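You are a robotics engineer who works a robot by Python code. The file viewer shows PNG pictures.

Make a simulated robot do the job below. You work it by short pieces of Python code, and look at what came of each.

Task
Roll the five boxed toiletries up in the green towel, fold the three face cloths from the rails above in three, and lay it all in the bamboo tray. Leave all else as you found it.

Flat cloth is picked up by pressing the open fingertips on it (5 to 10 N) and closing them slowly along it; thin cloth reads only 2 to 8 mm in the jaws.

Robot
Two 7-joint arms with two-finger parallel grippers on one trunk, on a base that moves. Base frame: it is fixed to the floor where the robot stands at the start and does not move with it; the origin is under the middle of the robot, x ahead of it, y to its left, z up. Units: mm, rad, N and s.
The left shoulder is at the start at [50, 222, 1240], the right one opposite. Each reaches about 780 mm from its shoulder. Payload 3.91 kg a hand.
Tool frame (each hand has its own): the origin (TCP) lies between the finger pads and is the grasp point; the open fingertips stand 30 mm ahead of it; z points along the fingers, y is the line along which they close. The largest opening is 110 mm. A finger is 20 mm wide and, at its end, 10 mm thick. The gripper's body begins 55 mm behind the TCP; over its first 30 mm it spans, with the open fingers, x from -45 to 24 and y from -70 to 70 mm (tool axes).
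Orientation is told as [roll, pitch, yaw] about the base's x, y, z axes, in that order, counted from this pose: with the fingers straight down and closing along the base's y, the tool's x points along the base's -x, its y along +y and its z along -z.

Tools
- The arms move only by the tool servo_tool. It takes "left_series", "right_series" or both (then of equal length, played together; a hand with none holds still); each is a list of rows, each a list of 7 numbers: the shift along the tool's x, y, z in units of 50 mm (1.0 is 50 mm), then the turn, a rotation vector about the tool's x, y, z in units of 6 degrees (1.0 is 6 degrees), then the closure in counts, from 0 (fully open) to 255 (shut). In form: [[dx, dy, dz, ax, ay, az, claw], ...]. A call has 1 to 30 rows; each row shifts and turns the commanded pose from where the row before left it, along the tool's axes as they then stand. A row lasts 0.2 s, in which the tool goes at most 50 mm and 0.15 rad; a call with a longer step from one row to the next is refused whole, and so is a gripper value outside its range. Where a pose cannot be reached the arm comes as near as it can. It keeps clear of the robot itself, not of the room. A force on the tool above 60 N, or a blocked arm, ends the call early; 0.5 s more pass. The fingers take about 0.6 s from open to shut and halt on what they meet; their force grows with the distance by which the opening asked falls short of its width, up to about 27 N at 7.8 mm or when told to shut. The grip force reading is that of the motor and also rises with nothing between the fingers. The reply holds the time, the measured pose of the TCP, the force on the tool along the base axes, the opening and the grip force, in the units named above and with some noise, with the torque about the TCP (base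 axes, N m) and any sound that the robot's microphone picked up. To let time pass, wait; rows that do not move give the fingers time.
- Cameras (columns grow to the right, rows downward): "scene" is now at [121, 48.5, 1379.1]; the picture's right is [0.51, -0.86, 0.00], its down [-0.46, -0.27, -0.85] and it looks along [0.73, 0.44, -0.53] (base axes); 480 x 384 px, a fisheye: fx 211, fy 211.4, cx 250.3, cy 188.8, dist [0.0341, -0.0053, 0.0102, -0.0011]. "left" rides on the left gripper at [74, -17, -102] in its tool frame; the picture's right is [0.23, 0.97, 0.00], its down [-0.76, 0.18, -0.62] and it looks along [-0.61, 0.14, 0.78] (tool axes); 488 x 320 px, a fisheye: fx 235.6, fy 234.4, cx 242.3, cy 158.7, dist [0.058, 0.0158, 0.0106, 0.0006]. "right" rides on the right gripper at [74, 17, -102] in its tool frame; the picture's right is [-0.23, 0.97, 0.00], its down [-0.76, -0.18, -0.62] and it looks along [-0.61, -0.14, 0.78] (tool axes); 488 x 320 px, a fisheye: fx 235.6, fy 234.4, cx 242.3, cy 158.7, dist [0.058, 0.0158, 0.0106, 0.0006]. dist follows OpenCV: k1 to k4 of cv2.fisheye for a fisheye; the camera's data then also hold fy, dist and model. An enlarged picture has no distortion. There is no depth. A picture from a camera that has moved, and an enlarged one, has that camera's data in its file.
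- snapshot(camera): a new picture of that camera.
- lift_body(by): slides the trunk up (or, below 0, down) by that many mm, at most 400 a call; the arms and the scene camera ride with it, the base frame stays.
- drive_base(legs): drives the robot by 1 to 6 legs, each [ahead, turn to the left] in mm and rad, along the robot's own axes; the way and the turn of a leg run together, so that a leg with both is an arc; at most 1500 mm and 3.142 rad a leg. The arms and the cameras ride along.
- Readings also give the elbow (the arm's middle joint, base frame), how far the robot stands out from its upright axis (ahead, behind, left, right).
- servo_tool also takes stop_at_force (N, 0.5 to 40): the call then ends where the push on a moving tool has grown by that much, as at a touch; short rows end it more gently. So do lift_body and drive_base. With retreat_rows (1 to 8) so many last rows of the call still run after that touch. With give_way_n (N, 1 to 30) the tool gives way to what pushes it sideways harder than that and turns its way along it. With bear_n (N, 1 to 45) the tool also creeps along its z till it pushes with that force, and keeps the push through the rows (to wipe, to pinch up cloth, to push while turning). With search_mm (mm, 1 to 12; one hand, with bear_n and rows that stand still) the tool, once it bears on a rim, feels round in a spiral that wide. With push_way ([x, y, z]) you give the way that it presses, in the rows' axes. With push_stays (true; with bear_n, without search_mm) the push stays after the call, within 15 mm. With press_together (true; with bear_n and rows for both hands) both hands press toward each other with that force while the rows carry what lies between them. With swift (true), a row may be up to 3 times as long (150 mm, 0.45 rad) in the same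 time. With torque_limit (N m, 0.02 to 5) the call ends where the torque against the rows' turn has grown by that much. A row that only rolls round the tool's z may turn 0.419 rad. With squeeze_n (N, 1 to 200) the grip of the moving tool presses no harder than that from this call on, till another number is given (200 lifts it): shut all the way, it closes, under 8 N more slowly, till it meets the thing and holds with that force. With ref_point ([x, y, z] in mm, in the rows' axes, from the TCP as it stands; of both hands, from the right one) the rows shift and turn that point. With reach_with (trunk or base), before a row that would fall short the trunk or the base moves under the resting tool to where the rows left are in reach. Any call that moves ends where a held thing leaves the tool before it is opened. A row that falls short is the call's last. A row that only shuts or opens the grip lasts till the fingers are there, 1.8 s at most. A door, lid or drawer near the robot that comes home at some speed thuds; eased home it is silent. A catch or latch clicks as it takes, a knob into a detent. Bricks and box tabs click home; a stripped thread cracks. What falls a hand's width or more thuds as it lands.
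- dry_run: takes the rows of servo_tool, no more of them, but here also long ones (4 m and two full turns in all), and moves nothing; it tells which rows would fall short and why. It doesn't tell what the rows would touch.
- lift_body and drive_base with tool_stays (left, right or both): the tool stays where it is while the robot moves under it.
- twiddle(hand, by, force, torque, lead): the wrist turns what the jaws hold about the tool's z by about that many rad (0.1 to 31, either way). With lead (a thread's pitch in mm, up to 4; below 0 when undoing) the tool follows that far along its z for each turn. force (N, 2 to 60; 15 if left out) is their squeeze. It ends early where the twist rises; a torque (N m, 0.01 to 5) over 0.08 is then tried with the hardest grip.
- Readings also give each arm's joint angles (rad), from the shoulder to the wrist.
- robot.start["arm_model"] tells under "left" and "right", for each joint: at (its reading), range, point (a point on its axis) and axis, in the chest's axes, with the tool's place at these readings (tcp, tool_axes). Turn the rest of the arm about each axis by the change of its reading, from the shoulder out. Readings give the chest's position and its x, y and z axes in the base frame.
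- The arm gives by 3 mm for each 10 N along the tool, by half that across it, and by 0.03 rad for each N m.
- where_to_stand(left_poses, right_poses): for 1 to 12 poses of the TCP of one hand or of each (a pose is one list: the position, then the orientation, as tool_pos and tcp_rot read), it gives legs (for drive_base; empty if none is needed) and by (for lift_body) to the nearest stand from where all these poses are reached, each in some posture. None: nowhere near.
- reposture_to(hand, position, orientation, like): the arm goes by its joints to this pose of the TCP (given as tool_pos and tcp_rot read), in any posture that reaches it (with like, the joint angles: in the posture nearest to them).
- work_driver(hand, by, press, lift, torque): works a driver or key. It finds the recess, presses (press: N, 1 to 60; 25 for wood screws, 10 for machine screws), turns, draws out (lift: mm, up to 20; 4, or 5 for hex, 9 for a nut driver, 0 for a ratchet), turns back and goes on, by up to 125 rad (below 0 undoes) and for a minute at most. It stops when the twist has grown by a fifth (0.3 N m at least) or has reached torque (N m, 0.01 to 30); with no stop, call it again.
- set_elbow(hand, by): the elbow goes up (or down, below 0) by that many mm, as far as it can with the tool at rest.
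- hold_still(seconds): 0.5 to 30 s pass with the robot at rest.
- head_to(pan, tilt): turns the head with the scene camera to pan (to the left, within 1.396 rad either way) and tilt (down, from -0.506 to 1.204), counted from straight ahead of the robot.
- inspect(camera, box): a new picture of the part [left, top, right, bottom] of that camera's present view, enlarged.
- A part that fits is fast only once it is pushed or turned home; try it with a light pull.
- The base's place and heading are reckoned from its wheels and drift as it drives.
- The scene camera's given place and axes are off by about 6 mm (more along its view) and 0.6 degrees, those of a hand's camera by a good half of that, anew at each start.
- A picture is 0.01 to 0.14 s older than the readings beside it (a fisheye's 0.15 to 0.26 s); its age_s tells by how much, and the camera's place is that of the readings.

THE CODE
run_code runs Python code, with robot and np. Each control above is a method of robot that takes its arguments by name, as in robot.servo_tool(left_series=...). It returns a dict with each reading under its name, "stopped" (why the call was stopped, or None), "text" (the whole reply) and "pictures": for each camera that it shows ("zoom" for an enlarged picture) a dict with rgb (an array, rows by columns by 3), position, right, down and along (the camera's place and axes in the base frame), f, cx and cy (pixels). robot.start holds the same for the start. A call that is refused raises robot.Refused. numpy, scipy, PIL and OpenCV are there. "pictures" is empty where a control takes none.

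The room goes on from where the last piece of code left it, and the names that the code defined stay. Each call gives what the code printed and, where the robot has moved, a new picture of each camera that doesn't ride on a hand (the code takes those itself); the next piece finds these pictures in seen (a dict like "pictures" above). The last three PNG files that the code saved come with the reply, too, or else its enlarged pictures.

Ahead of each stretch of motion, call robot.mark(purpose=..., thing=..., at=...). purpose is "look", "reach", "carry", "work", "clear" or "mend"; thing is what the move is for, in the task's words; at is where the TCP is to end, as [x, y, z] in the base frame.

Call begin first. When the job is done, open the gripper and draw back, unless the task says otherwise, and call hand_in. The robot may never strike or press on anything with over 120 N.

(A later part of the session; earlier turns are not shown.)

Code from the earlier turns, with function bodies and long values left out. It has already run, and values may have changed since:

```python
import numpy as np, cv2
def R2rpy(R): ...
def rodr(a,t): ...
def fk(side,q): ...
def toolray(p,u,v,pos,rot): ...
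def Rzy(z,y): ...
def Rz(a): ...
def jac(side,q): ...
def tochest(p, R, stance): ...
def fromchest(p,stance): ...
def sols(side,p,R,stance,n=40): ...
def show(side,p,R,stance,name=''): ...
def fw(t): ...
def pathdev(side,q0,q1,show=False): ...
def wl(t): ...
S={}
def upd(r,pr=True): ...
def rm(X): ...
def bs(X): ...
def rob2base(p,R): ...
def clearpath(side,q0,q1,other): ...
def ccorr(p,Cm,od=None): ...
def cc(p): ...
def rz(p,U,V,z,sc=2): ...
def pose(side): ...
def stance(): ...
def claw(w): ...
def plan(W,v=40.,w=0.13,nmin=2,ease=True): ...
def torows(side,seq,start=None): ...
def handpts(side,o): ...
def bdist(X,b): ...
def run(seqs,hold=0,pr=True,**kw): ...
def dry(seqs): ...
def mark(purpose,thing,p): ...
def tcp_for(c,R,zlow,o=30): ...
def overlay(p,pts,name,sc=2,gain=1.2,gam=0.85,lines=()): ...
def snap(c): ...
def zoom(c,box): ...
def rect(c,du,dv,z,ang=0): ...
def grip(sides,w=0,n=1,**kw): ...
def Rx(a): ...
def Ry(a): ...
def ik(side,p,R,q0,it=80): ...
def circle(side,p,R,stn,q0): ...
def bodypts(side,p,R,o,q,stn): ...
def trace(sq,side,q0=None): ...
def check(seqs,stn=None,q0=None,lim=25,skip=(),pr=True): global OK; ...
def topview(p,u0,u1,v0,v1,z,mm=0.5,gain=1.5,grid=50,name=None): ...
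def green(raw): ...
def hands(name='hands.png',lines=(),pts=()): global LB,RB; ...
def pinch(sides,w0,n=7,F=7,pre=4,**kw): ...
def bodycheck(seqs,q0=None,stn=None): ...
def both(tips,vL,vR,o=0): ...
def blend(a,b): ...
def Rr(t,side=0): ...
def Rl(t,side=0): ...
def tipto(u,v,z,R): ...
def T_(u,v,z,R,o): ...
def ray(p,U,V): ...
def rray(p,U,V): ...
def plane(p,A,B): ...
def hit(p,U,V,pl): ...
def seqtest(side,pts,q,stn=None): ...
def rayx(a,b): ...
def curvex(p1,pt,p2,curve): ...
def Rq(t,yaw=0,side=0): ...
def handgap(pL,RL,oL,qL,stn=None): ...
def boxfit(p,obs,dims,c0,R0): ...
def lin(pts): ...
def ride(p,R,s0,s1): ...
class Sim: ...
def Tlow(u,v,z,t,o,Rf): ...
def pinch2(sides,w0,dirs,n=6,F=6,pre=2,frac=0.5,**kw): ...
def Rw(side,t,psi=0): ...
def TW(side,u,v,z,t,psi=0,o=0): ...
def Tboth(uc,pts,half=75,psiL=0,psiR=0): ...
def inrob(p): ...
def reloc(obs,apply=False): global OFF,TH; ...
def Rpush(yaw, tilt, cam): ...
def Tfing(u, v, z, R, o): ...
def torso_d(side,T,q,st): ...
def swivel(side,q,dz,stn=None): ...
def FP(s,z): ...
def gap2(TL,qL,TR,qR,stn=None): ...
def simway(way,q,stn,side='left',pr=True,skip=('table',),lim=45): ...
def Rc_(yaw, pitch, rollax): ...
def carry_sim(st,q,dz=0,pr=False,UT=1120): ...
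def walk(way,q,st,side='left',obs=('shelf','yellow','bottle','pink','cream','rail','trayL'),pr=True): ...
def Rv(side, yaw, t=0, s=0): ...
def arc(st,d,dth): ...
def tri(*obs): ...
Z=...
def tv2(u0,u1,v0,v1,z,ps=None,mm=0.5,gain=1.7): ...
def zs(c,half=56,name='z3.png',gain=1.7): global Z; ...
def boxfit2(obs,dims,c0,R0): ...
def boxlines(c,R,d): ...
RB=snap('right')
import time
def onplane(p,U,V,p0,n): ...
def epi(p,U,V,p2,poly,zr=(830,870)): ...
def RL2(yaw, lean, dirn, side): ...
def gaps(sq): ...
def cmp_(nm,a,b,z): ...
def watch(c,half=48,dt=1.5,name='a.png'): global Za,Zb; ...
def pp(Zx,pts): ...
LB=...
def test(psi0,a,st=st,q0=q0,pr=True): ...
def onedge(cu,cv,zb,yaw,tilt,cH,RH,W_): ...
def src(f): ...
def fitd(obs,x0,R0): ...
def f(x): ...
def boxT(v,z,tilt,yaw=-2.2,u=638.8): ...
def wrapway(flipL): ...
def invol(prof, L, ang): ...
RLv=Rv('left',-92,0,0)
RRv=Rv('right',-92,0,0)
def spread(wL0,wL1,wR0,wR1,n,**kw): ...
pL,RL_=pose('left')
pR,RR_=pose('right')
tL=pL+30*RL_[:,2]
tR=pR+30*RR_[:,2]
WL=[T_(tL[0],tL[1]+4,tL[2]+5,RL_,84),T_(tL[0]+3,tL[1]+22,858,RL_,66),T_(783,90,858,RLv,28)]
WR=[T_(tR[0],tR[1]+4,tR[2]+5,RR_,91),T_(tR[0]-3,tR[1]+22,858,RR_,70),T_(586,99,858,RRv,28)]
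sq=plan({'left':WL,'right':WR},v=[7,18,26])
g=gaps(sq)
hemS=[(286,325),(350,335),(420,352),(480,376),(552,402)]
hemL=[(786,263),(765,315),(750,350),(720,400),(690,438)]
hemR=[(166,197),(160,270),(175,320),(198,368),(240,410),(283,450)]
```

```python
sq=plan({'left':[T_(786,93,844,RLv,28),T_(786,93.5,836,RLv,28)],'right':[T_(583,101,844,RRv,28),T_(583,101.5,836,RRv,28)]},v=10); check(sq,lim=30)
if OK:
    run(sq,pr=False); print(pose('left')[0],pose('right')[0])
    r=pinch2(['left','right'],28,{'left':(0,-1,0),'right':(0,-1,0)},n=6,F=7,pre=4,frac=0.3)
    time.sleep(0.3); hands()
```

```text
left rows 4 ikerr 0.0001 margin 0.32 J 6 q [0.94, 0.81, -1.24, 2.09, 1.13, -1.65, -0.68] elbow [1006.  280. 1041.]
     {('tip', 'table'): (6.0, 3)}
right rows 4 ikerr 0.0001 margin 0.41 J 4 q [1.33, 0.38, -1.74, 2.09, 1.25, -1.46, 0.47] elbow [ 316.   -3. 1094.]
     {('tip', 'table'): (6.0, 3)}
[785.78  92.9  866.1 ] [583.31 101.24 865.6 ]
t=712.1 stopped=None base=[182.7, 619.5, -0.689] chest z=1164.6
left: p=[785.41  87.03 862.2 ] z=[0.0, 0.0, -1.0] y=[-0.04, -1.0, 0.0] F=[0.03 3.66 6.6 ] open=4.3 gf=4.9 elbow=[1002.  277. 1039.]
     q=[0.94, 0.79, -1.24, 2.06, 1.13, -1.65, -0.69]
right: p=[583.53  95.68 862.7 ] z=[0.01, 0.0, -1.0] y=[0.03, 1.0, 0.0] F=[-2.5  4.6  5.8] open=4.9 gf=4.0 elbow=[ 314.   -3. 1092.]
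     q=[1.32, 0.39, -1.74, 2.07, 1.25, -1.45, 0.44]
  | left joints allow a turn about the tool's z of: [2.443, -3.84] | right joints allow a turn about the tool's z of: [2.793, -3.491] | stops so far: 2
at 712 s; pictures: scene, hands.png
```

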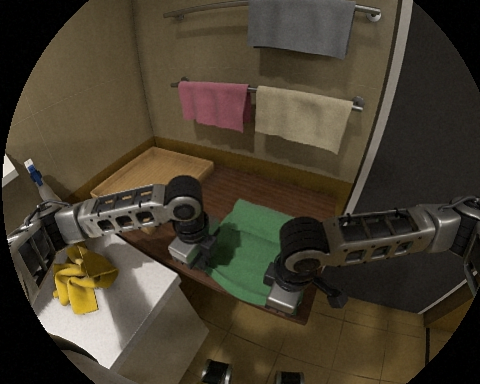

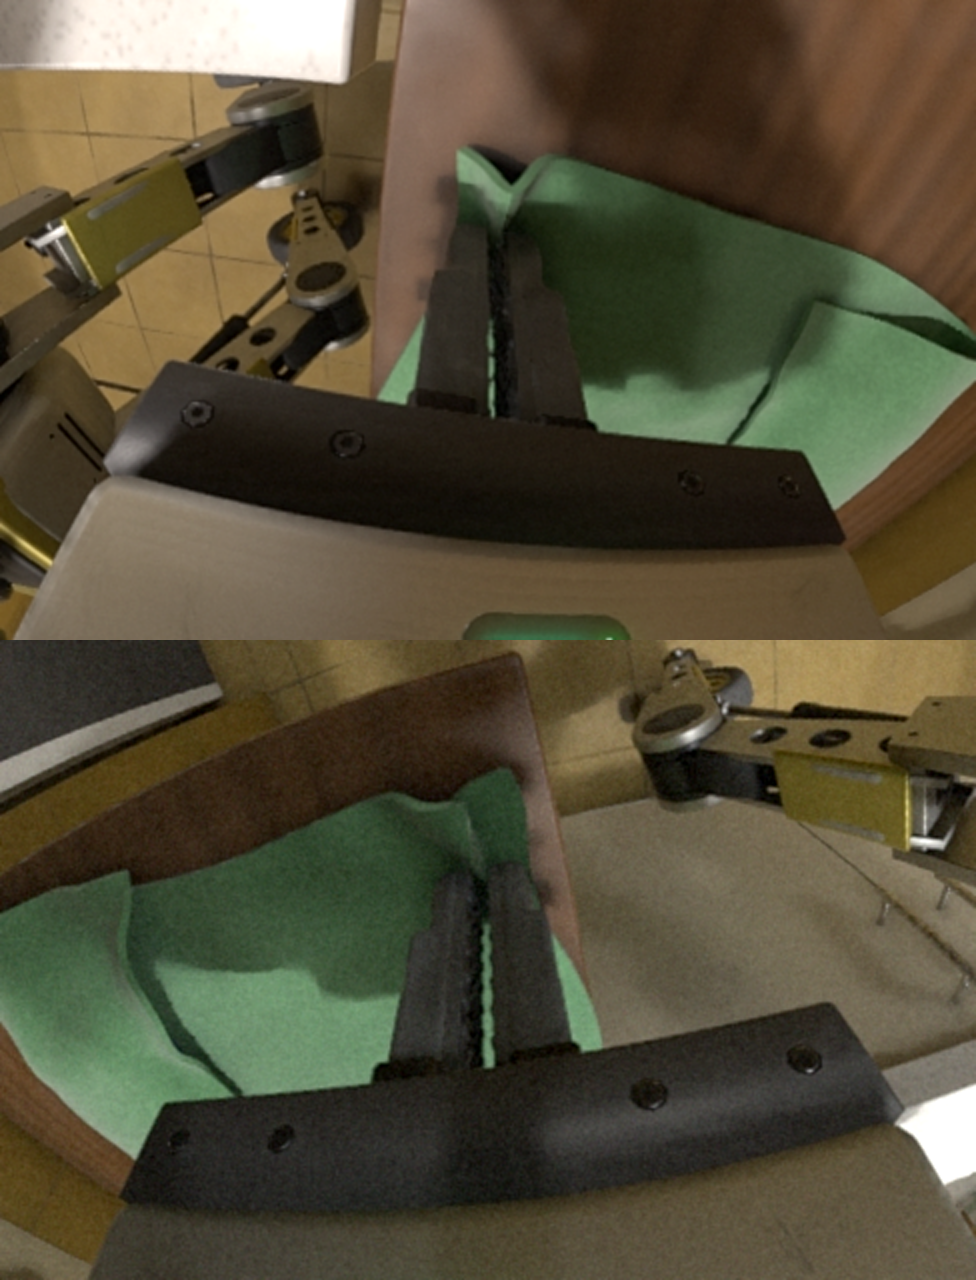

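```python
pL,RL_=pose('left'); pR,RR_=pose('right'); tL=pL+30*RL_[:,2]; tR=pR+30*RR_[:,2]
pts=[(0,-1,845,0),(-1,-18,873,0),(-3,-52,906,0),(-5,-98,925,0),(-7,-148,922,2),(-9,-198,902,5),(-10,-232,882,8)]
WL=[T_(tL[0]+du,tL[1]+dv,z,RL2(-92,l,-92,'left'),0) for du,dv,z,l in pts]
WR=[T_(tR[0]+du*0.8,tR[1]+dv*1.04,z,RL2(-92,l,-92,'right'),0) for du,dv,z,l in pts]
sq=plan({'left':WL,'right':WR},v=[6,12,17,18,18,16,12],w=0.1); r_=check(sq,lim=30); g=gaps(sq); print(g)
if OK and g[0]>12:
    mark('work','green towel',WL[-1][0]); run(sq,hold=1)
    time.sleep(0.3); zs((680,-80,850),half=60,name='z3.png',gain=1.8); hands()
```

```text
left rows 22 ikerr 0.0 margin 0.19 J 6 q [1.26, 0.27, -1.22, 1.09, 1.12, -1.53, -1.12] elbow [ 894.  149. 1082.]
     {('tip', 'table'): (4.2, 0), ('fing', 'table'): (29.2, 0)}
right rows 22 ikerr 0.0 margin 0.43 J 4 q [1.46, 0.41, -1.63, 1.39, 1.36, -1.42, -0.26] elbow [ 311.   -8. 1134.]
     {('tip', 'table'): (4.5, 0), ('fing', 'table'): (29.5, 0)}
(108, 'wrist', 'wrist')
t=716.9 stopped=None base=[182.7, 619.5, -0.689] chest z=1164.7
left: p=[ 775.6  -142.01  908.4 ] z=[-0.0, -0.14, -0.99] y=[-0.04, -0.99, 0.14] F=[-1.13  0.31  0.1 ] open=4.1 gf=4.2 elbow=[ 894.  147. 1086.]
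     q=[1.28, 0.26, -1.26, 1.07, 1.15, -1.51, -1.12]
right: p=[ 575.08 -143.16  909.5 ] z=[-0.01, -0.14, -0.99] y=[0.04, 0.99, -0.14] F=[0.86 1.72 0.1 ] open=3.0 gf=26.6 elbow=[ 310.   -9. 1130.]
     q=[1.45, 0.41, -1.61, 1.39, 1.34, -1.43, -0.26]
  | left joints allow a turn about the tool's z of: [1.92, -4.712] | right joints allow a turn about the tool's z of: [3.316, -2.618] | stops so far: 2
   err {'left': [0.0, -1.2, -3.3], 'right': [-0.7, -1.9, -2.2]}
at 717 s; pictures: scene, z3.png, hands.png
```

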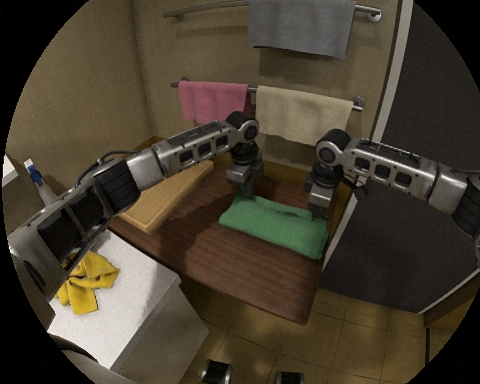

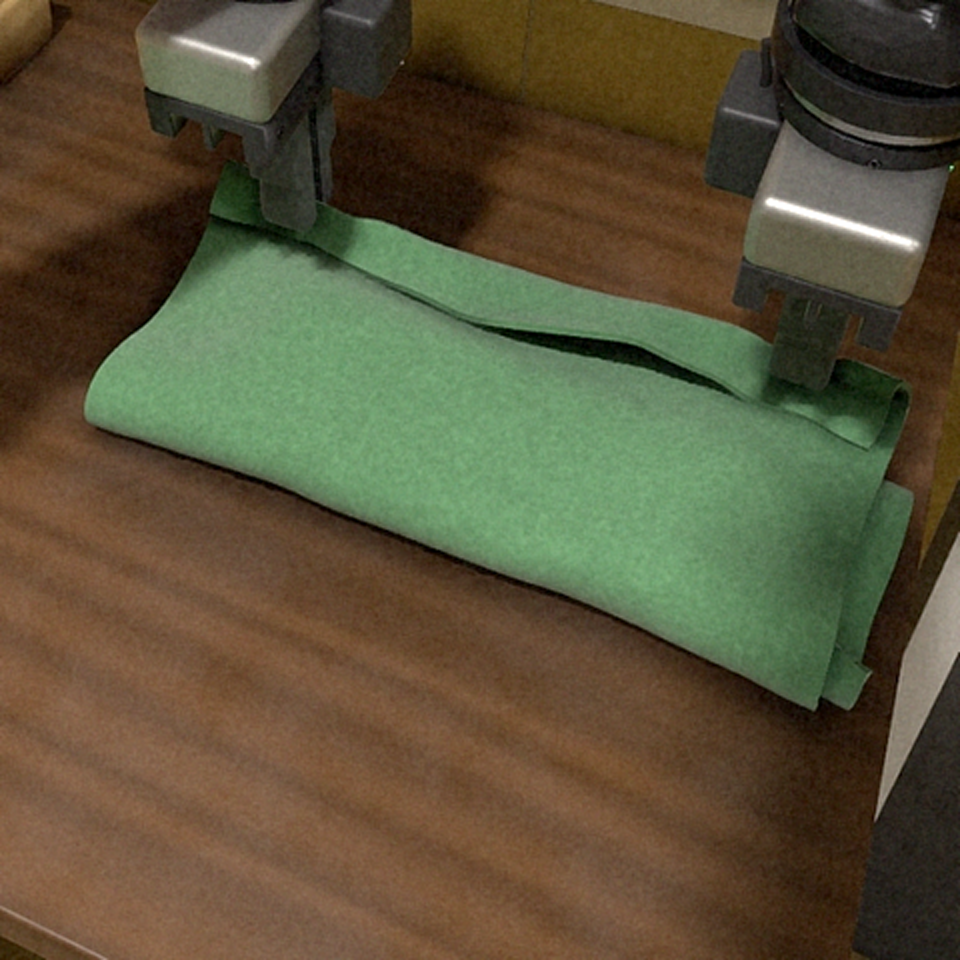

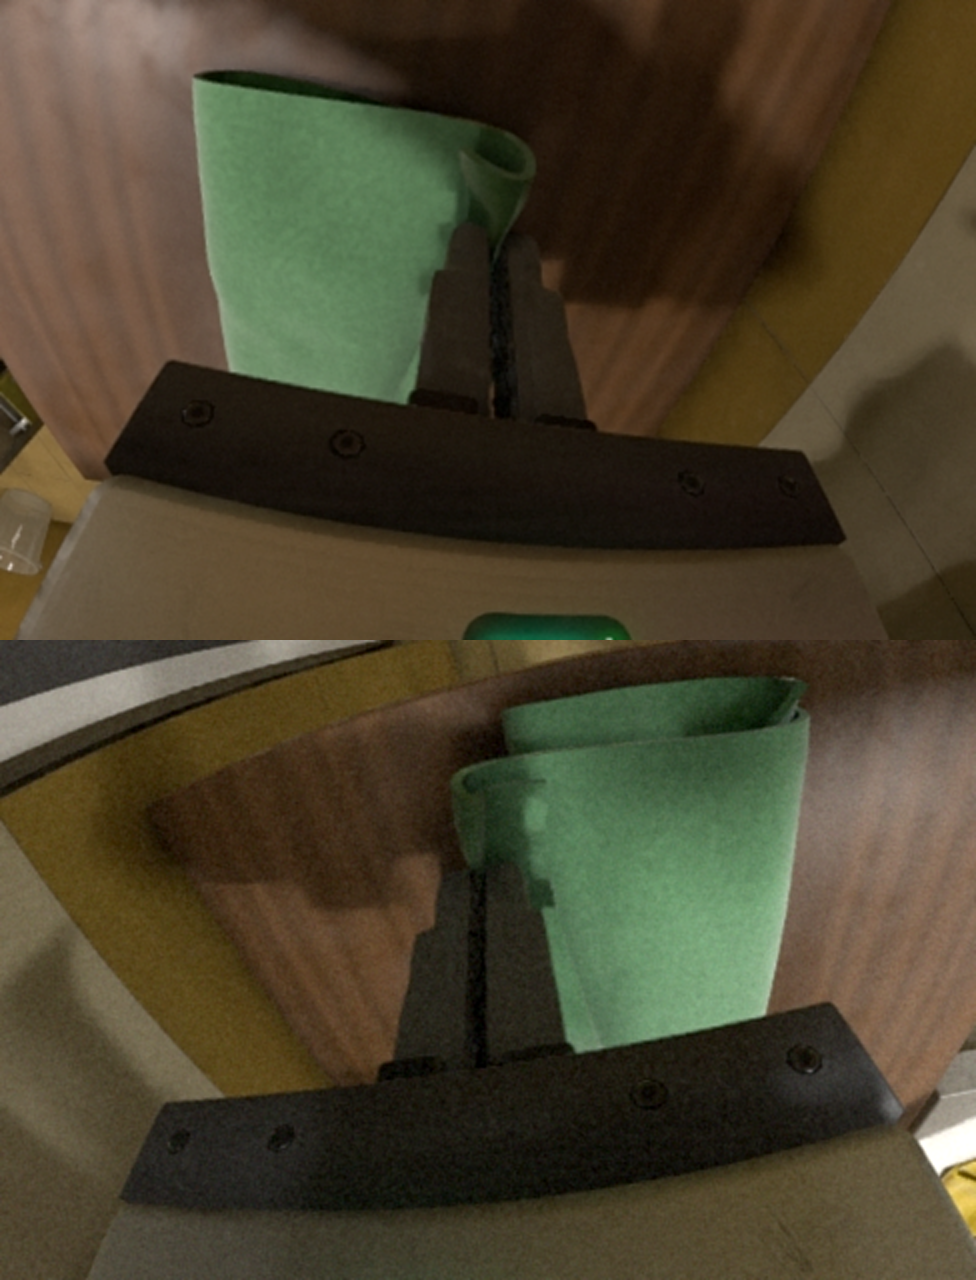

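```python
for z in(840,848): print('near boundary',z,[rz(Z,U,V,z)[:2].round(1).tolist() for U,V in [(88,418),(200,457),(300,495),(450,555),(600,608),(720,662),(817,708)]])
print('hand L',[rz(LB,U,V,848)[:2].round(1).tolist() for U,V in [(193,80),(208,260),(229,368)]],'hand R',[rz(RB,U,V,848)[:2].round(1).tolist() for U,V in [(808,80),(795,200),(767,372)]])
print('tri L',tri((LB,193,78),(Z,85,410)),'R',tri((RB,808,76),(Z,819,705)),'inner R',tri((RB,502,73),(Z,912,493)))
```

```text
near boundary 840 [[817.0, -42.6], [769.6, -43.8], [728.6, -43.5], [670.1, -41.9], [616.3, -43.0], [574.6, -39.6], [542.5, -36.2]]
near boundary 848 [[812.8, -37.0], [766.3, -38.2], [726.0, -37.9], [668.6, -36.3], [615.7, -37.4], [574.8, -34.0], [543.2, -30.7]]
hand L [[814.2, -44.4], [743.0, -41.8], [681.0, -40.9]] hand R [[544.2, -32.0], [588.6, -34.5], [680.6, -36.3]]
tri L (array([815.7, -42.5, 845.6]), np.float64(1.7)) R (array([542.8, -32. , 847.9]), np.float64(0.0)) inner R (array([ 527.2, -131.9,  846. ]), np.float64(0.2))
at 717 s; pictures: none, as the robot has not moved
```

```python
pL,RL_=pose('left'); pR,RR_=pose('right'); tL=pL+30*RL_[:,2]; tR=pR+30*RR_[:,2]; print(tL,tR)
WL=[T_(tL[0]-1,-162,873,RL2(-92,10,-92,'left'),0),T_(tL[0]-2,-171,857,RL2(-92,11,-92,'left'),0)]
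WR=[T_(tR[0]-1,-163,873,RL2(-92,10,-92,'right'),0),T_(tR[0]-2,-173,856,RL2(-92,11,-92,'right'),0)]
sq=plan({'left':WL,'right':WR},v=[7,6],w=0.1); r_=check(sq,lim=30); g=gaps(sq); print(g)
if OK and g[0]>12:
    mark('work','green towel',WL[-1][0]); run(sq,hold=1)
    time.sleep(0.3); zs((680,-90,850),half=60,name='z3.png',gain=1.8); hands()
```

```text
[ 775.45 -146.07  878.68] [ 574.87 -147.28  879.79]
left rows 8 ikerr 0.0001 margin 0.51 J 6 q [1.26, 0.21, -1.27, 0.95, 1.11, -1.4, -1.17] elbow [ 878.  141. 1079.]
     {('tip', 'table'): (25.1, 7)}
right rows 8 ikerr 0.0001 margin 0.58 J 6 q [1.42, 0.38, -1.64, 1.3, 1.28, -1.35, -0.31] elbow [ 318.   -8. 1120.]
     {('tip', 'table'): (24.1, 7)}
(108, 'wrist', 'wrist')
t=718.9 stopped=None base=[182.7, 619.5, -0.689] chest z=1164.7
left: p=[ 773.7 -165.2  887. ] z=[-0.01, -0.19, -0.98] y=[-0.03, -0.98, 0.19] F=[-0.75 -1.06  1.7 ] open=4.1 gf=4.7 elbow=[ 878.  142. 1079.]
     q=[1.25, 0.21, -1.26, 0.95, 1.11, -1.4, -1.17]
right: p=[ 572.77 -167.29  885.5 ] z=[-0.01, -0.19, -0.98] y=[0.03, 0.98, -0.19] F=[ 0.79  0.42 -0.1 ] open=2.7 gf=27.5 elbow=[ 317.   -8. 1119.]
     q=[1.41, 0.38, -1.63, 1.3, 1.27, -1.36, -0.31]
  | left joints allow a turn about the tool's z of: [1.745, -4.712] | right joints allow a turn about the tool's z of: [4.189, -2.618] | stops so far: 2
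   err {'left': [0.0, 0.1, 0.6], 'right': [-0.3, -0.0, 0.1]}
at 719 s; pictures: scene, z3.png, hands.png
```

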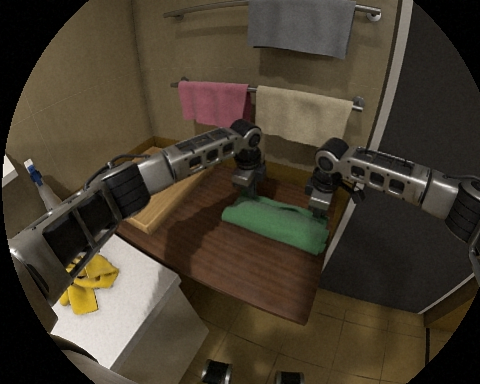

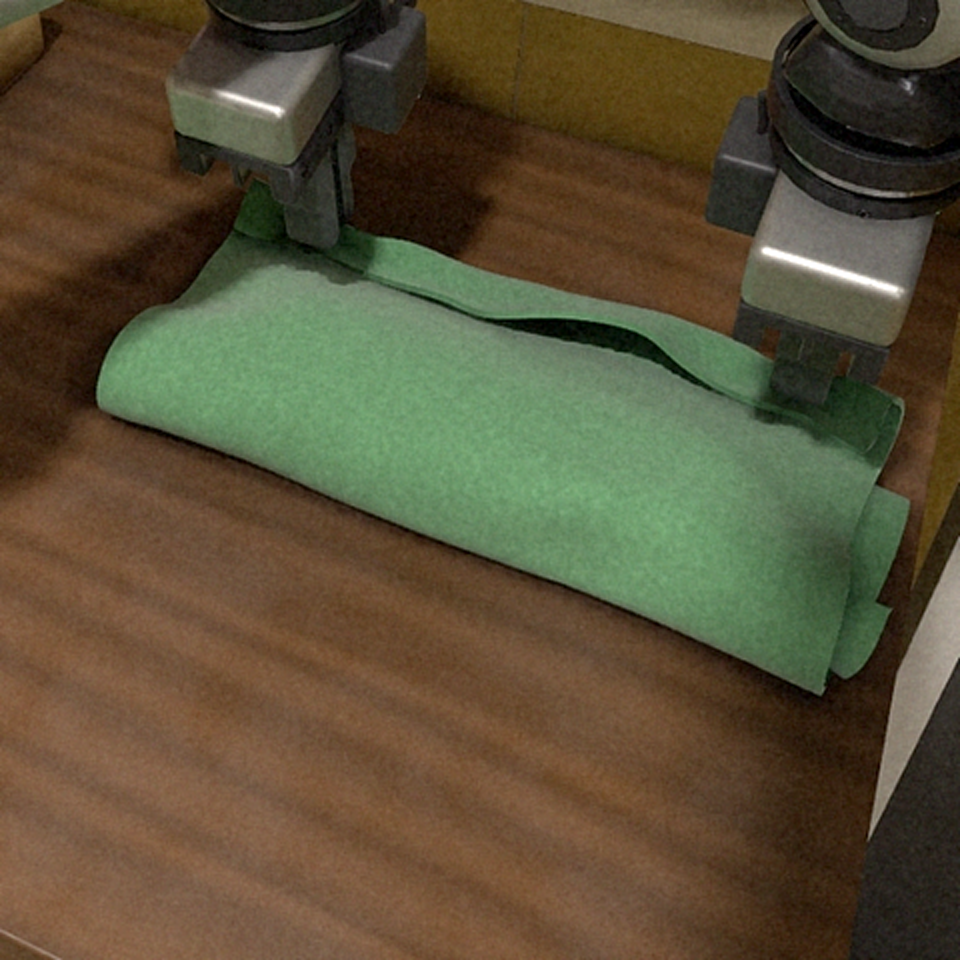

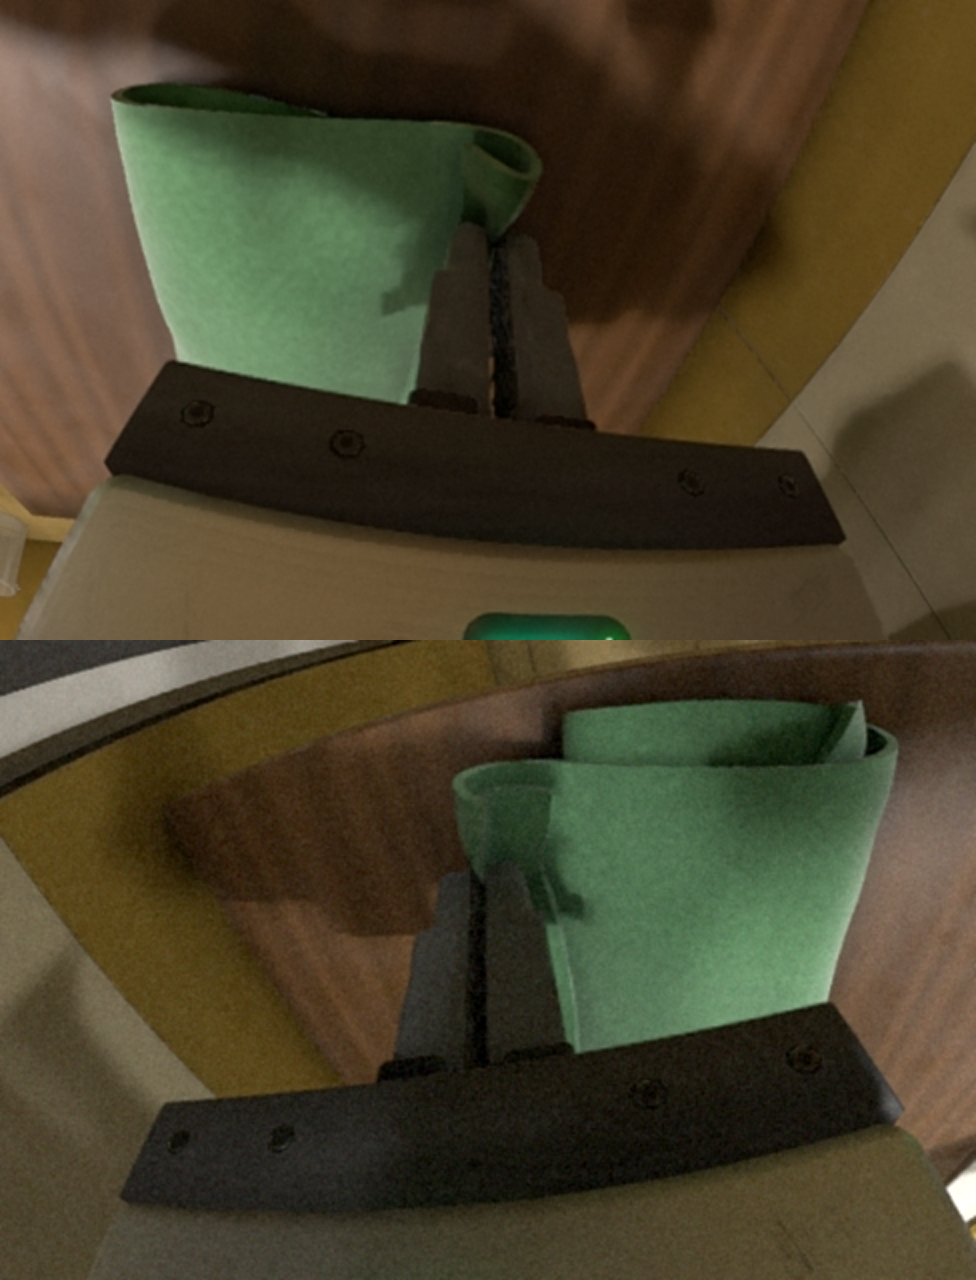

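```python
for z in(840,848): print('near boundary',z,[rz(Z,U,V,z)[:2].round(1).tolist() for U,V in [(100,408),(200,447),(300,487),(450,551),(600,600),(720,648),(823,694)]])
print('hand L',[rz(LB,U,V,850)[:2].round(1).tolist() for U,V in [(111,97),(140,240),(175,355)]],'hand R',[rz(RB,U,V,850)[:2].round(1).tolist() for U,V in [(897,105),(865,220),(829,358)]])
print('inner R',tri((RB,564,73),(Z,908,499)),'inner corner',tri((RB,861,61),(Z,892,609)))
```

```text
near boundary 840 [[816.8, -57.6], [772.9, -56.5], [730.8, -55.0], [670.9, -51.4], [617.0, -53.8], [575.3, -52.3], [540.9, -49.3]]
near boundary 848 [[812.7, -51.7], [769.5, -50.6], [728.2, -49.2], [669.3, -45.6], [616.4, -48.0], [575.4, -46.5], [541.7, -43.6]]
hand L [[813.8, -57.0], [767.1, -57.3], [715.0, -58.3]] hand R [[542.0, -45.6], [578.3, -50.3], [638.5, -51.4]]
inner R (array([ 525.9, -138.5,  844.3]), np.float64(1.3)) inner corner (array([527. , -68.2, 868.6]), np.float64(1.9))
at 719 s; pictures: none, as the robot has not moved
```

```python
pL,RL_=pose('left'); pR,RR_=pose('right'); tL=pL+30*RL_[:,2]; tR=pR+30*RR_[:,2]
def rel(t,R):
    return [T_(t[0],t[1]+1,852,R,0),T_(t[0],t[1]+2,848,R,0),T_(t[0],t[1]+0,848,R,14),T_(t[0],t[1]-2,849,R,20),T_(t[0],t[1]-2,858,R,22),T_(t[0],t[1]+1,874,R,22),T_(t[0],t[1]+6,892,R,24),T_(t[0],t[1]+12,903,R,26)]
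sq={'left':rel(tL,RL_),'right':rel(tR,RR_)}; check(sq,lim=30)
if OK:
    mark('clear','green towel',sq['left'][-1][0]); run(sq,hold=1)
    time.sleep(0.3); zs((680,-110,850),half=60,name='z3.png',gain=1.8); hands()
```

```text
left rows 8 ikerr 0.0001 margin 0.5 J 6 q [1.31, 0.27, -1.24, 1.09, 1.14, -1.5, -1.1] elbow [ 896.  145. 1095.]
     {('tip', 'table'): (14.7, 2)}
right rows 8 ikerr 0.0001 margin 0.56 J 6 q [1.49, 0.41, -1.6, 1.4, 1.32, -1.45, -0.27] elbow [ 308.   -9. 1141.]
     {('tip', 'table'): (14.7, 2)}
t=721.3 stopped=None base=[182.7, 619.5, -0.689] chest z=1163.9
left: p=[ 774.08 -153.45  932.1 ] z=[-0.01, -0.19, -0.98] y=[-0.03, -0.98, 0.19] F=[ 1.94 -0.89 -2.3 ] open=24.3 gf=0.1 elbow=[ 895.  144. 1093.]
     q=[1.3, 0.26, -1.22, 1.09, 1.13, -1.51, -1.11]
right: p=[ 572.69 -154.47  932.4 ] z=[-0.01, -0.2, -0.98] y=[0.03, 0.98, -0.2] F=[ 0.82  0.64 -2.  ] open=27.0 gf=0.1 elbow=[ 306.  -10. 1143.]
     q=[1.5, 0.42, -1.61, 1.41, 1.32, -1.44, -0.26]
  | left joints allow a turn about the tool's z of: [1.92, -4.712] | right joints allow a turn about the tool's z of: [3.316, -2.618] | stops so far: 2
   err {'left': [0.4, -0.2, -0.3], 'right': [-0.1, 0.8, -0.0]}
at 721 s; pictures: scene, z3.png, hands.png
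```

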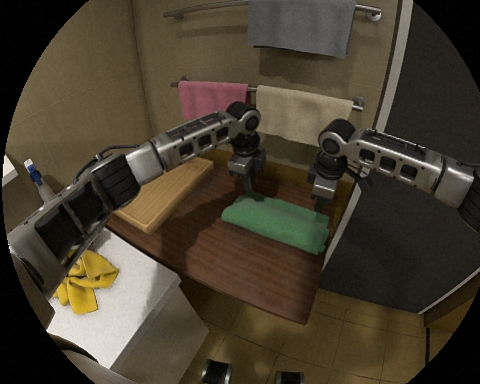

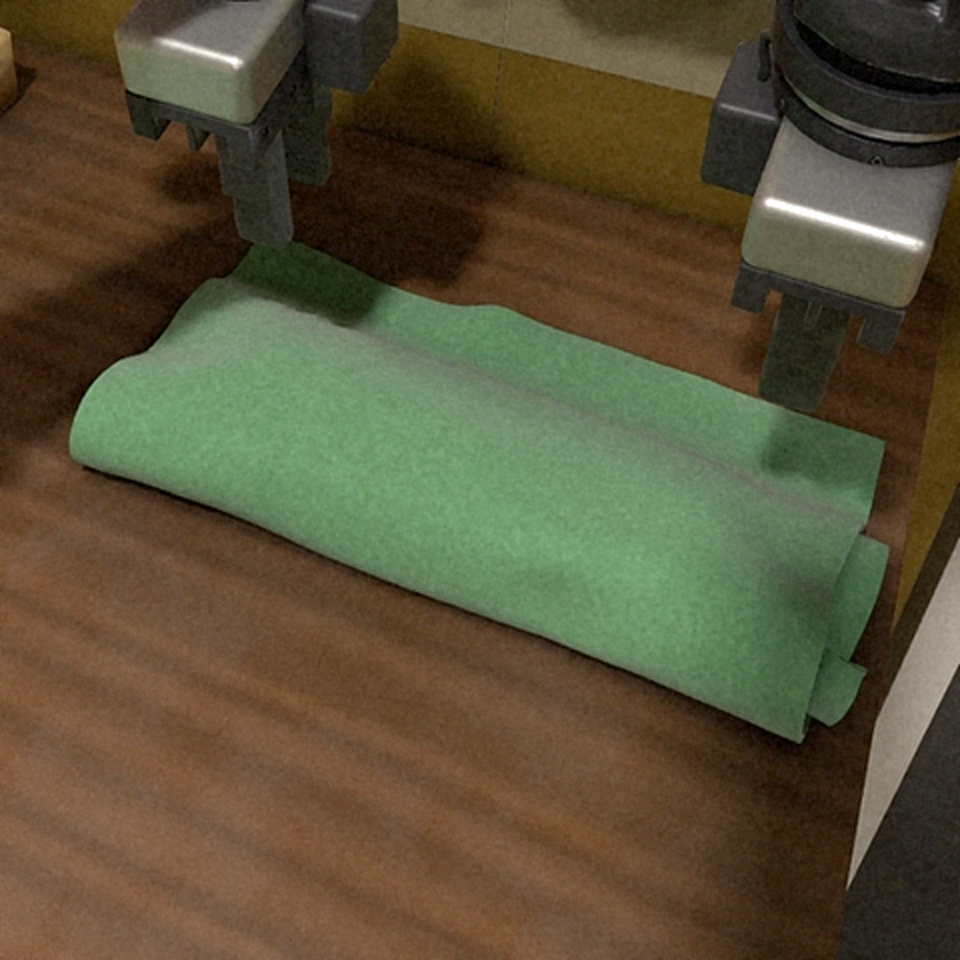

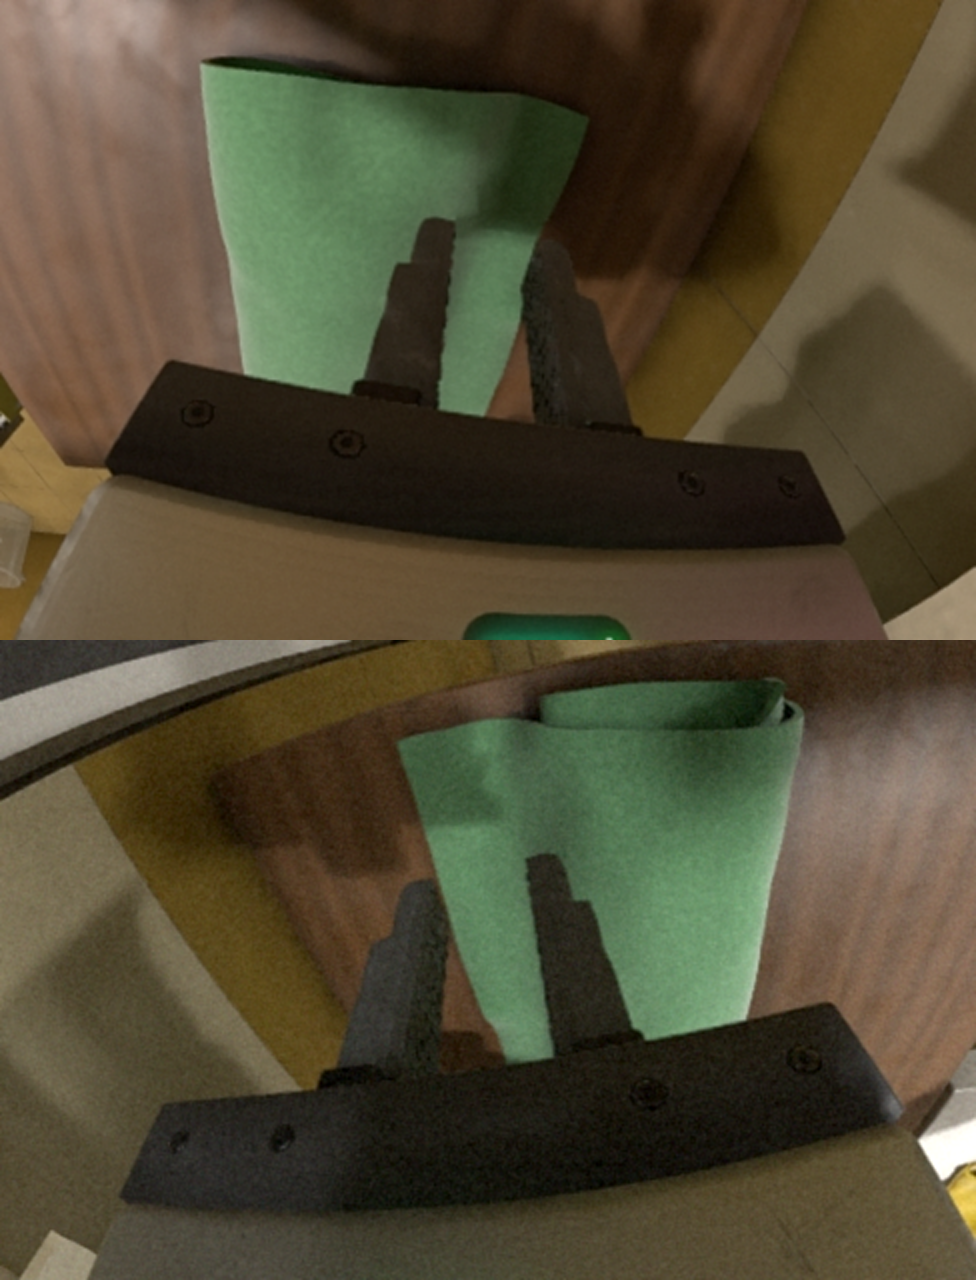

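```python
Z25=Z; LB25=LB; RB25=RB
print('tail R',tri((RB,398,103),(Z,885,440)),'tail L',rz(LB,588,118,833).round(1))
print('tail edge',[rz(Z,U,V,833)[:2].round(1).tolist() for U,V in [(300,245),(400,289),(495,305),(620,350),(750,397)]],[rz(LB,U,V,833)[:2].round(1).tolist() for U,V in [(545,230),(520,310),(486,414)]],[rz(RB,U,V,833)[:2].round(1).tolist() for U,V in [(430,200),(460,310),(505,420)]])
print('near',[rz(Z,U,V,843)[:2].round(1).tolist() for U,V in [(72,452),(200,502),(350,566),(550,640),(802,741)]])
print('ends',tri((LB,201,65),(Z,70,445)),tri((RB,803,75),(Z,803,738)),tri((RB,541,62),(Z,889,548)))
print('end edge L epi'); 
for U,V in[(110,365),(148,352),(185,305),(205,280),(232,277)]:
    try: print(epi(Z,U,V,LB,[(201,67),(260,73),(330,81),(420,89),(520,94),(588,118)],zr=(830,890)))
    except Exception as e: print(e)
for U,V in[(815,680),(828,620),(845,560),(862,525),(875,480)]:
    try: print(epi(Z,U,V,RB,[(803,75),(780,88),(700,90),(600,88),(545,86),(500,78),(450,90),(398,103)],zr=(830,890)))
    except Exception as e: print(e)
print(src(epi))
```

```text
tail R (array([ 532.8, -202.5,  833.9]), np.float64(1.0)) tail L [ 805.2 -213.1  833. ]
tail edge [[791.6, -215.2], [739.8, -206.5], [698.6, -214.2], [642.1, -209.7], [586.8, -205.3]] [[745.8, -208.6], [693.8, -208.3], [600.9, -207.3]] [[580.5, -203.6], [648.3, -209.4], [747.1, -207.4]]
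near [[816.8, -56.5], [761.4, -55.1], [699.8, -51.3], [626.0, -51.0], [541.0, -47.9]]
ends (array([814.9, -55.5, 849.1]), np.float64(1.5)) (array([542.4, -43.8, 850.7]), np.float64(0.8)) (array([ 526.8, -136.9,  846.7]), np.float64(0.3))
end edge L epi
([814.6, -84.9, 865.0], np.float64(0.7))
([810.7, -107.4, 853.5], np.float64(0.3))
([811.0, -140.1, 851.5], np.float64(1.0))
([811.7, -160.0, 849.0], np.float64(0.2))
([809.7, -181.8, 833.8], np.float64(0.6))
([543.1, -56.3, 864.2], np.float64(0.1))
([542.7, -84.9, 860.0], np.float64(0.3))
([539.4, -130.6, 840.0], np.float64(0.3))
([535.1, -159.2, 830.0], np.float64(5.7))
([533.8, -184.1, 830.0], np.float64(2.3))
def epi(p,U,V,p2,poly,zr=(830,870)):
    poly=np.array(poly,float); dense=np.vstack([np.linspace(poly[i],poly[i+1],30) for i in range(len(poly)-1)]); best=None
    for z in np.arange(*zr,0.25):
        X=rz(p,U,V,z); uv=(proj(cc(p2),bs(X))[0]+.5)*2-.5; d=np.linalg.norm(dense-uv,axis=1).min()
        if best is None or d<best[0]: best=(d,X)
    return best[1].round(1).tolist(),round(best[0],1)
at 721 s; pictures: none, as the robot has not moved
```

```python
qL0=np.array(S['left_joint angles']); qR0=np.array(S['right_joint angles']); st0=stance()
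def settle(side,T,q,st0_,st1,n=12):
    for t in np.linspace(0,1,n+1)[1:]:
        st=tuple(np.array(st0_)*(1-t)+np.array(st1)*t); q,e=ik(side,*tochest(T[0],T[1],st),q)
    return q
OB=('shelf','yellow','bottle','pink','cream','rail','farwall')
for st in [st0,(560,300,-1.25,1164),(560,277,-1.2,1164)]:
  for dz in(0,-80):
    print('=== stance',np.round(st,2),'elbow dz',dz)
    TL0=pose('left')+(0,); TR0=pose('right')+(0,)
    qL=settle('left',TL0,qL0,st0,st); qR=settle('right',TR0,qR0,st0,st)
    if dz: qL=swivel('left',qL,dz,st)
    RLv=Rv('left',-90); RRv=Rv('right',-90)
    way=[TL0,T_(788,-102,832,RLv,0),T_(790,-102,910,RLv,0),T_(1107,12,910,RLv,0),T_(1107,12,841,RLv,0),T_(1107,-205,841,RL2(-90,15,-90,'left'),0)]
    walk(way,qL,st,'left',obs=OB)
    if not dz:
        way=[TR0,T_(567,-98,832,RRv,0),T_(567,-98,910,RRv,0),T_(886,12,910,RRv,0),T_(886,12,841,RRv,0),T_(886,-205,841,RL2(-90,18,-50,'right'),0)]
        print('  right'); walk(way,qR,st,'right',obs=OB)
```

```text
=== stance [ 535.32  392.89   -1.31 1163.9 ] elbow dz 0
   [ 788. -102.  832.] m 0.44 J 6 e 0.0 [1.19, 0.32, -1.26, 1.12, 1.17, -1.57, -1.09] [ 906.  162. 1061.] {'cream': (58, 'bar'), 'pink': (68, 'bar')}
   [ 790. -102.  910.] m 0.29 J 6 e 0.0 [1.3, 0.34, -1.21, 1.2, 1.23, -1.72, -1.05] [ 915.  156. 1094.] {}
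   [1107.   12.  910.] m 0.29 J 6 e 0.0 [1.25, 0.96, -1.12, 1.09, 1.32, -1.65, -1.76] [1035.  291. 1113.] {'shelf': (-24, 'elbow'), 'bottle': (66, 'fore')}
   [1107.   12.  841.] m 0.41 J 6 e 0.0 [1.13, 0.92, -1.14, 1.02, 1.31, -1.49, -1.78] [1028.  288. 1089.] {'shelf': (-16, 'elbow'), 'bottle': (64, 'fore')}
   [1107. -205.  841.] m 0.01 J 2 e 1.647 [-1.14, 2.56, 1.04, 0.04, 2.65, -2.0, -2.99] [ 970.  211. 1262.] {'shelf': (3, 'elbow'), 'pink': (35, 'bar')}
  right
   [567. -98. 832.] m 0.58 J 6 e 0.0 [1.36, 0.44, -1.63, 1.46, 1.4, -1.4, -0.27] [ 299.   -4. 1105.] {'cream': (56, 'bar')}
   [567. -98. 910.] m 0.47 J 6 e 0.0 [1.49, 0.47, -1.56, 1.52, 1.5, -1.54, -0.25] [ 293.   -8. 1141.] {}
   [886.  12. 910.] m 0.01 J 2 e 0.74 [1.49, -0.39, -1.59, 0.27, 1.52, -1.52, -0.31] [ 531.   64. 1142.] {}
   [886.  12. 841.] m 0.01 J 2 e 0.828 [1.33, -0.39, -1.6, 0.2, 1.4, -1.43, -0.34] [ 529.   71. 1099.] {}
   [ 886. -205.  841.] m 0.01 J 4 e 0.882 [1.38, -0.05, -1.72, 0.99, 1.4, -1.14, -0.18] [ 443.   16. 1105.] {'pink': (32, 'bar'), 'cream': (40, 'wrist')}
=== stance [ 535.32  392.89   -1.31 1163.9 ] elbow dz -80
   [ 788. -102.  832.] m 0.11 J 6 e 0.0 [0.83, 0.0, -0.41, 1.12, 0.32, -1.9, -1.45] [816. 176. 978.] {'cream': (58, 'bar'), 'pink': (68, 'bar')}
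   [ 790. -102.  910.] m 0.1 J 6 e 0.0 [1.11, 0.23, -0.84, 1.2, 0.89, -1.91, -1.16] [ 886.  157. 1047.] {}
   [1107.   12.  910.] m 0.1 J 6 e 0.0 [1.05, 0.87, -0.71, 1.09, 1.06, -1.79, -1.81] [1022.  283. 1077.] {'shelf': (13, 'elbow'), 'bottle': (68, 'fore')}
   [1107.   12.  841.] m 0.27 J 6 e 0.0 [0.94, 0.83, -0.72, 1.02, 1.04, -1.64, -1.84] [1013.  285. 1052.] {'shelf': (21, 'elbow'), 'bottle': (67, 'fore')}
   [1107. -205.  841.] m 0.01 J 2 e 1.647 [-1.14, 2.56, 1.04, 0.04, 2.65, -2.0, -2.99] [ 970.  211. 1262.] {'shelf': (37, 'elbow'), 'pink': (35, 'bar')}
=== stance [ 560.    300.     -1.25 1164.  ] elbow dz 0
   [ 788. -102.  832.] m 0.38 J 6 e 0.0 [1.1, 0.45, -1.3, 1.59, 1.15, -1.63, -0.82] [ 971.  121. 1043.] {'cream': (58, 'bar'), 'pink': (68, 'bar')}
   [ 790. -102.  910.] m 0.23 J 6 e 0.0 [1.22, 0.46, -1.22, 1.65, 1.27, -1.78, -0.78] [ 977.  111. 1076.] {}
   [1107.   12.  910.] m 0.23 J 6 e 0.0 [1.11, 1.2, -1.08, 1.54, 1.41, -1.62, -1.59] [1080.  299. 1118.] {'shelf': (-29, 'elbow'), 'bottle': (44, 'fore')}
   [1107.   12.  841.] m 0.44 J 6 e 0.0 [1.0, 1.17, -1.14, 1.49, 1.36, -1.45, -1.61] [1077.  297. 1099.] {'shelf': (-23, 'elbow'), 'bottle': (44, 'fore')}
   [1107. -205.  841.] m 0.41 J 4 e 0.0 [1.27, 0.47, -1.1, 0.45, 1.27, -1.22, -1.98] [ 982.  110. 1092.] {'shelf': (-3, 'elbow'), 'bottle': (49, 'fore'), 'pink': (35, 'bar')}
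  right
   [567. -98. 832.] m 0.53 J 6 e 0.0 [1.34, 0.66, -1.69, 1.94, 1.31, -1.4, 0.07] [ 283.  -98. 1105.] {'cream': (56, 'bar')}
   [567. -98. 910.] m 0.47 J 6 e 0.0 [1.48, 0.68, -1.59, 2.01, 1.48, -1.54, 0.08] [ 279. -102. 1142.] {}
   [886.  12. 910.] m 0.01 J 2 e 0.223 [1.46, -0.39, -1.56, 0.89, 1.45, -1.56, 0.13] [ 574.  -28. 1134.] {}
   [886.  12. 841.] m 0.01 J 2 e 0.266 [1.28, -0.39, -1.59, 0.81, 1.3, -1.49, 0.09] [ 571.  -19. 1086.] {}
   [ 886. -205.  841.] m 0.01 J 4 e 0.427 [1.33, -0.39, -1.57, 0.04, 1.43, -1.05, -0.75] [ 572.  -23. 1101.] {'pink': (32, 'bar'), 'cream': (12, 'fore'), 'rail': (63, 'fore')}
=== stance [ 560.    300.     -1.25 1164.  ] elbow dz -80
   [ 788. -102.  832.] m 0.1 J 6 e 0.0 [0.8, 0.29, -0.85, 1.59, 0.79, -1.9, -1.01] [922. 140. 971.] {'cream': (58, 'bar'), 'pink': (68, 'bar'), 'yellow': (29, 'elbow')}
   [ 790. -102.  910.] m 0.1 J 6 e 0.0 [1.09, 0.4, -1.04, 1.65, 1.13, -1.91, -0.83] [ 961.  113. 1043.] {'yellow': (55, 'elbow')}
   [1107.   12.  910.] m 0.1 J 6 e 0.0 [0.93, 1.15, -0.82, 1.54, 1.32, -1.71, -1.61] [1076.  297. 1095.] {'shelf': (-6, 'elbow'), 'bottle': (46, 'fore')}
   [1107.   12.  841.] m 0.35 J 6 e 0.0 [0.81, 1.12, -0.87, 1.49, 1.27, -1.54, -1.63] [1070.  298. 1075.] {'shelf': (0, 'elbow'), 'bottle': (47, 'fore')}
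   [1107. -205.  841.] m 0.41 J 4 e 0.0 [1.23, 0.45, -0.9, 0.45, 1.09, -1.26, -2.0] [ 978.  109. 1084.] {'shelf': (19, 'upper'), 'bottle': (52, 'fore'), 'pink': (35, 'bar')}
=== stance [ 560.   277.    -1.2 1164. ] elbow dz 0
   [ 788. -102.  832.] m 0.37 J 6 e 0.0 [1.09, 0.43, -1.31, 1.64, 1.14, -1.64, -0.8] [ 975.  117. 1040.] {'cream': (58, 'bar'), 'pink': (68, 'bar')}
   [ 790. -102.  910.] m 0.22 J 6 e 0.0 [1.21, 0.44, -1.23, 1.71, 1.27, -1.79, -0.76] [ 982.  106. 1073.] {}
   [1107.   12.  910.] m 0.22 J 6 e 0.0 [1.12, 1.19, -1.09, 1.58, 1.41, -1.63, -1.6] [1079.  299. 1117.] {'shelf': (-28, 'elbow'), 'bottle': (45, 'fore')}
   [1107.   12.  841.] m 0.44 J 6 e 0.0 [1.0, 1.16, -1.14, 1.52, 1.36, -1.46, -1.61] [1076.  297. 1098.] {'shelf': (-22, 'elbow'), 'bottle': (44, 'fore')}
   [1107. -205.  841.] m 0.56 J 6 e 0.0 [1.24, 0.5, -1.11, 0.6, 1.26, -1.24, -1.92] [ 998.  117. 1084.] {'shelf': (-1, 'elbow'), 'bottle': (49, 'fore'), 'pink': (35, 'bar')}
  right
   [567. -98. 832.] m 0.45 J 4 e 0.0 [1.33, 0.72, -1.7, 2.06, 1.27, -1.41, 0.18] [ 285. -130. 1105.] {'cream': (56, 'bar')}
   [567. -98. 910.] m 0.38 J 4 e 0.0 [1.48, 0.74, -1.59, 2.13, 1.47, -1.54, 0.19] [ 281. -134. 1141.] {}
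   [886.  12. 910.] m 0.01 J 2 e 0.113 [1.45, -0.39, -1.56, 1.0, 1.45, -1.57, 0.24] [ 590.  -50. 1133.] {}
   [886.  12. 841.] m 0.01 J 2 e 0.146 [1.27, -0.39, -1.59, 0.93, 1.28, -1.5, 0.2] [ 586.  -40. 1083.] {}
   [ 886. -205.  841.] m 0.01 J 2 e 0.067 [1.33, -0.32, -1.59, 0.59, 1.2, -1.16, -0.21] [ 574.  -59. 1098.] {'pink': (32, 'bar'), 'cream': (40, 'wrist')}
=== stance [ 560.   277.    -1.2 1164. ] elbow dz -80
   [ 788. -102.  832.] m 0.1 J 6 e 0.0 [0.8, 0.29, -0.91, 1.64, 0.82, -1.9, -0.98] [930. 136. 970.] {'cream': (58, 'bar'), 'pink': (68, 'bar'), 'yellow': (30, 'elbow')}
   [ 790. -102.  910.] m 0.1 J 6 e 0.0 [1.09, 0.39, -1.07, 1.71, 1.15, -1.91, -0.8] [ 967.  108. 1043.] {'yellow': (56, 'elbow')}
   [1107.   12.  910.] m 0.1 J 6 e 0.0 [0.95, 1.15, -0.86, 1.58, 1.33, -1.71, -1.61] [1075.  297. 1096.] {'shelf': (-7, 'elbow'), 'bottle': (46, 'fore')}
   [1107.   12.  841.] m 0.36 J 6 e 0.0 [0.83, 1.12, -0.9, 1.52, 1.27, -1.54, -1.63] [1070.  298. 1076.] {'shelf': (0, 'elbow'), 'bottle': (48, 'fore')}
   [1107. -205.  841.] m 0.47 J 6 e 0.0 [1.19, 0.48, -0.93, 0.6, 1.1, -1.29, -1.94] [ 993.  116. 1074.] {'shelf': (19, 'upper'), 'bottle': (52, 'fore'), 'pink': (35, 'bar')}
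at 721 s; pictures: none, as the robot has not moved
```

```python
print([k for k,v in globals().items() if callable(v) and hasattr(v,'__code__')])
print(robot.start['text'][:1800] if 'text' in robot.start else robot.start.keys())
p=snap('scene'); Zb_=zoom('scene',[120,264,360,384]); overlay(Zb_,[],'a.png',gain=1.8)
```

```text
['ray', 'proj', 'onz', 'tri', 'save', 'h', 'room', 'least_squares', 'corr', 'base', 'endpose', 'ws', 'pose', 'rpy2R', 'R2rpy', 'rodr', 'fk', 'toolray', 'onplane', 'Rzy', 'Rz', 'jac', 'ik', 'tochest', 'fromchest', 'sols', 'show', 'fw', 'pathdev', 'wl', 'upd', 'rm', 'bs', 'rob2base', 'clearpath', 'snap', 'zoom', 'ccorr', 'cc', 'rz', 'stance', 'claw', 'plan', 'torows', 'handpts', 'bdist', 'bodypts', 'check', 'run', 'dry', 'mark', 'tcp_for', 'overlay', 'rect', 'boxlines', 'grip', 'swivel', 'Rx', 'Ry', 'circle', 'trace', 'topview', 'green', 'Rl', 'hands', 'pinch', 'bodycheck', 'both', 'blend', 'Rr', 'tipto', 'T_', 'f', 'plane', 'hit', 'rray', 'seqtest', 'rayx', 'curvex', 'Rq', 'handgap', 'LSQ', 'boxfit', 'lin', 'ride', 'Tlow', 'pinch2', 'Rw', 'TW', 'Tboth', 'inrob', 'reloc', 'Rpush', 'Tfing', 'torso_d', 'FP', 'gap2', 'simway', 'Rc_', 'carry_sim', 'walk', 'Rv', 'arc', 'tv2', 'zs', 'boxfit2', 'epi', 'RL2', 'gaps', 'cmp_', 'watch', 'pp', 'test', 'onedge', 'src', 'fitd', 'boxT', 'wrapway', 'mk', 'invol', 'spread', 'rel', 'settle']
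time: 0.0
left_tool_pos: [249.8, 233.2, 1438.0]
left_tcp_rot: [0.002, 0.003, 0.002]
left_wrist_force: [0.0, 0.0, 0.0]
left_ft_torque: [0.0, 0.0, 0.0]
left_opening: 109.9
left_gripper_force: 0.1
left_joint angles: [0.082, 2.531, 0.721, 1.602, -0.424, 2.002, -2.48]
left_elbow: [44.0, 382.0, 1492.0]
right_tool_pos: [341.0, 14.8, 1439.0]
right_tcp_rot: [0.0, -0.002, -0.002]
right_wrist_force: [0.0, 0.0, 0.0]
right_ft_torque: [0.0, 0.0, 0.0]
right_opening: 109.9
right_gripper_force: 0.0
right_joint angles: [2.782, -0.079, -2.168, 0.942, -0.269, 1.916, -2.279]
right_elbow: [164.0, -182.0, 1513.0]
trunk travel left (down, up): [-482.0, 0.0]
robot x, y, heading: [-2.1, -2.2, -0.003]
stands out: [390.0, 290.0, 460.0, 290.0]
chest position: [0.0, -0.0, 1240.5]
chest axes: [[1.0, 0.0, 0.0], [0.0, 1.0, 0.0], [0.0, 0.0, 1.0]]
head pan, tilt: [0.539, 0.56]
at 721 s; pictures: a.png
```

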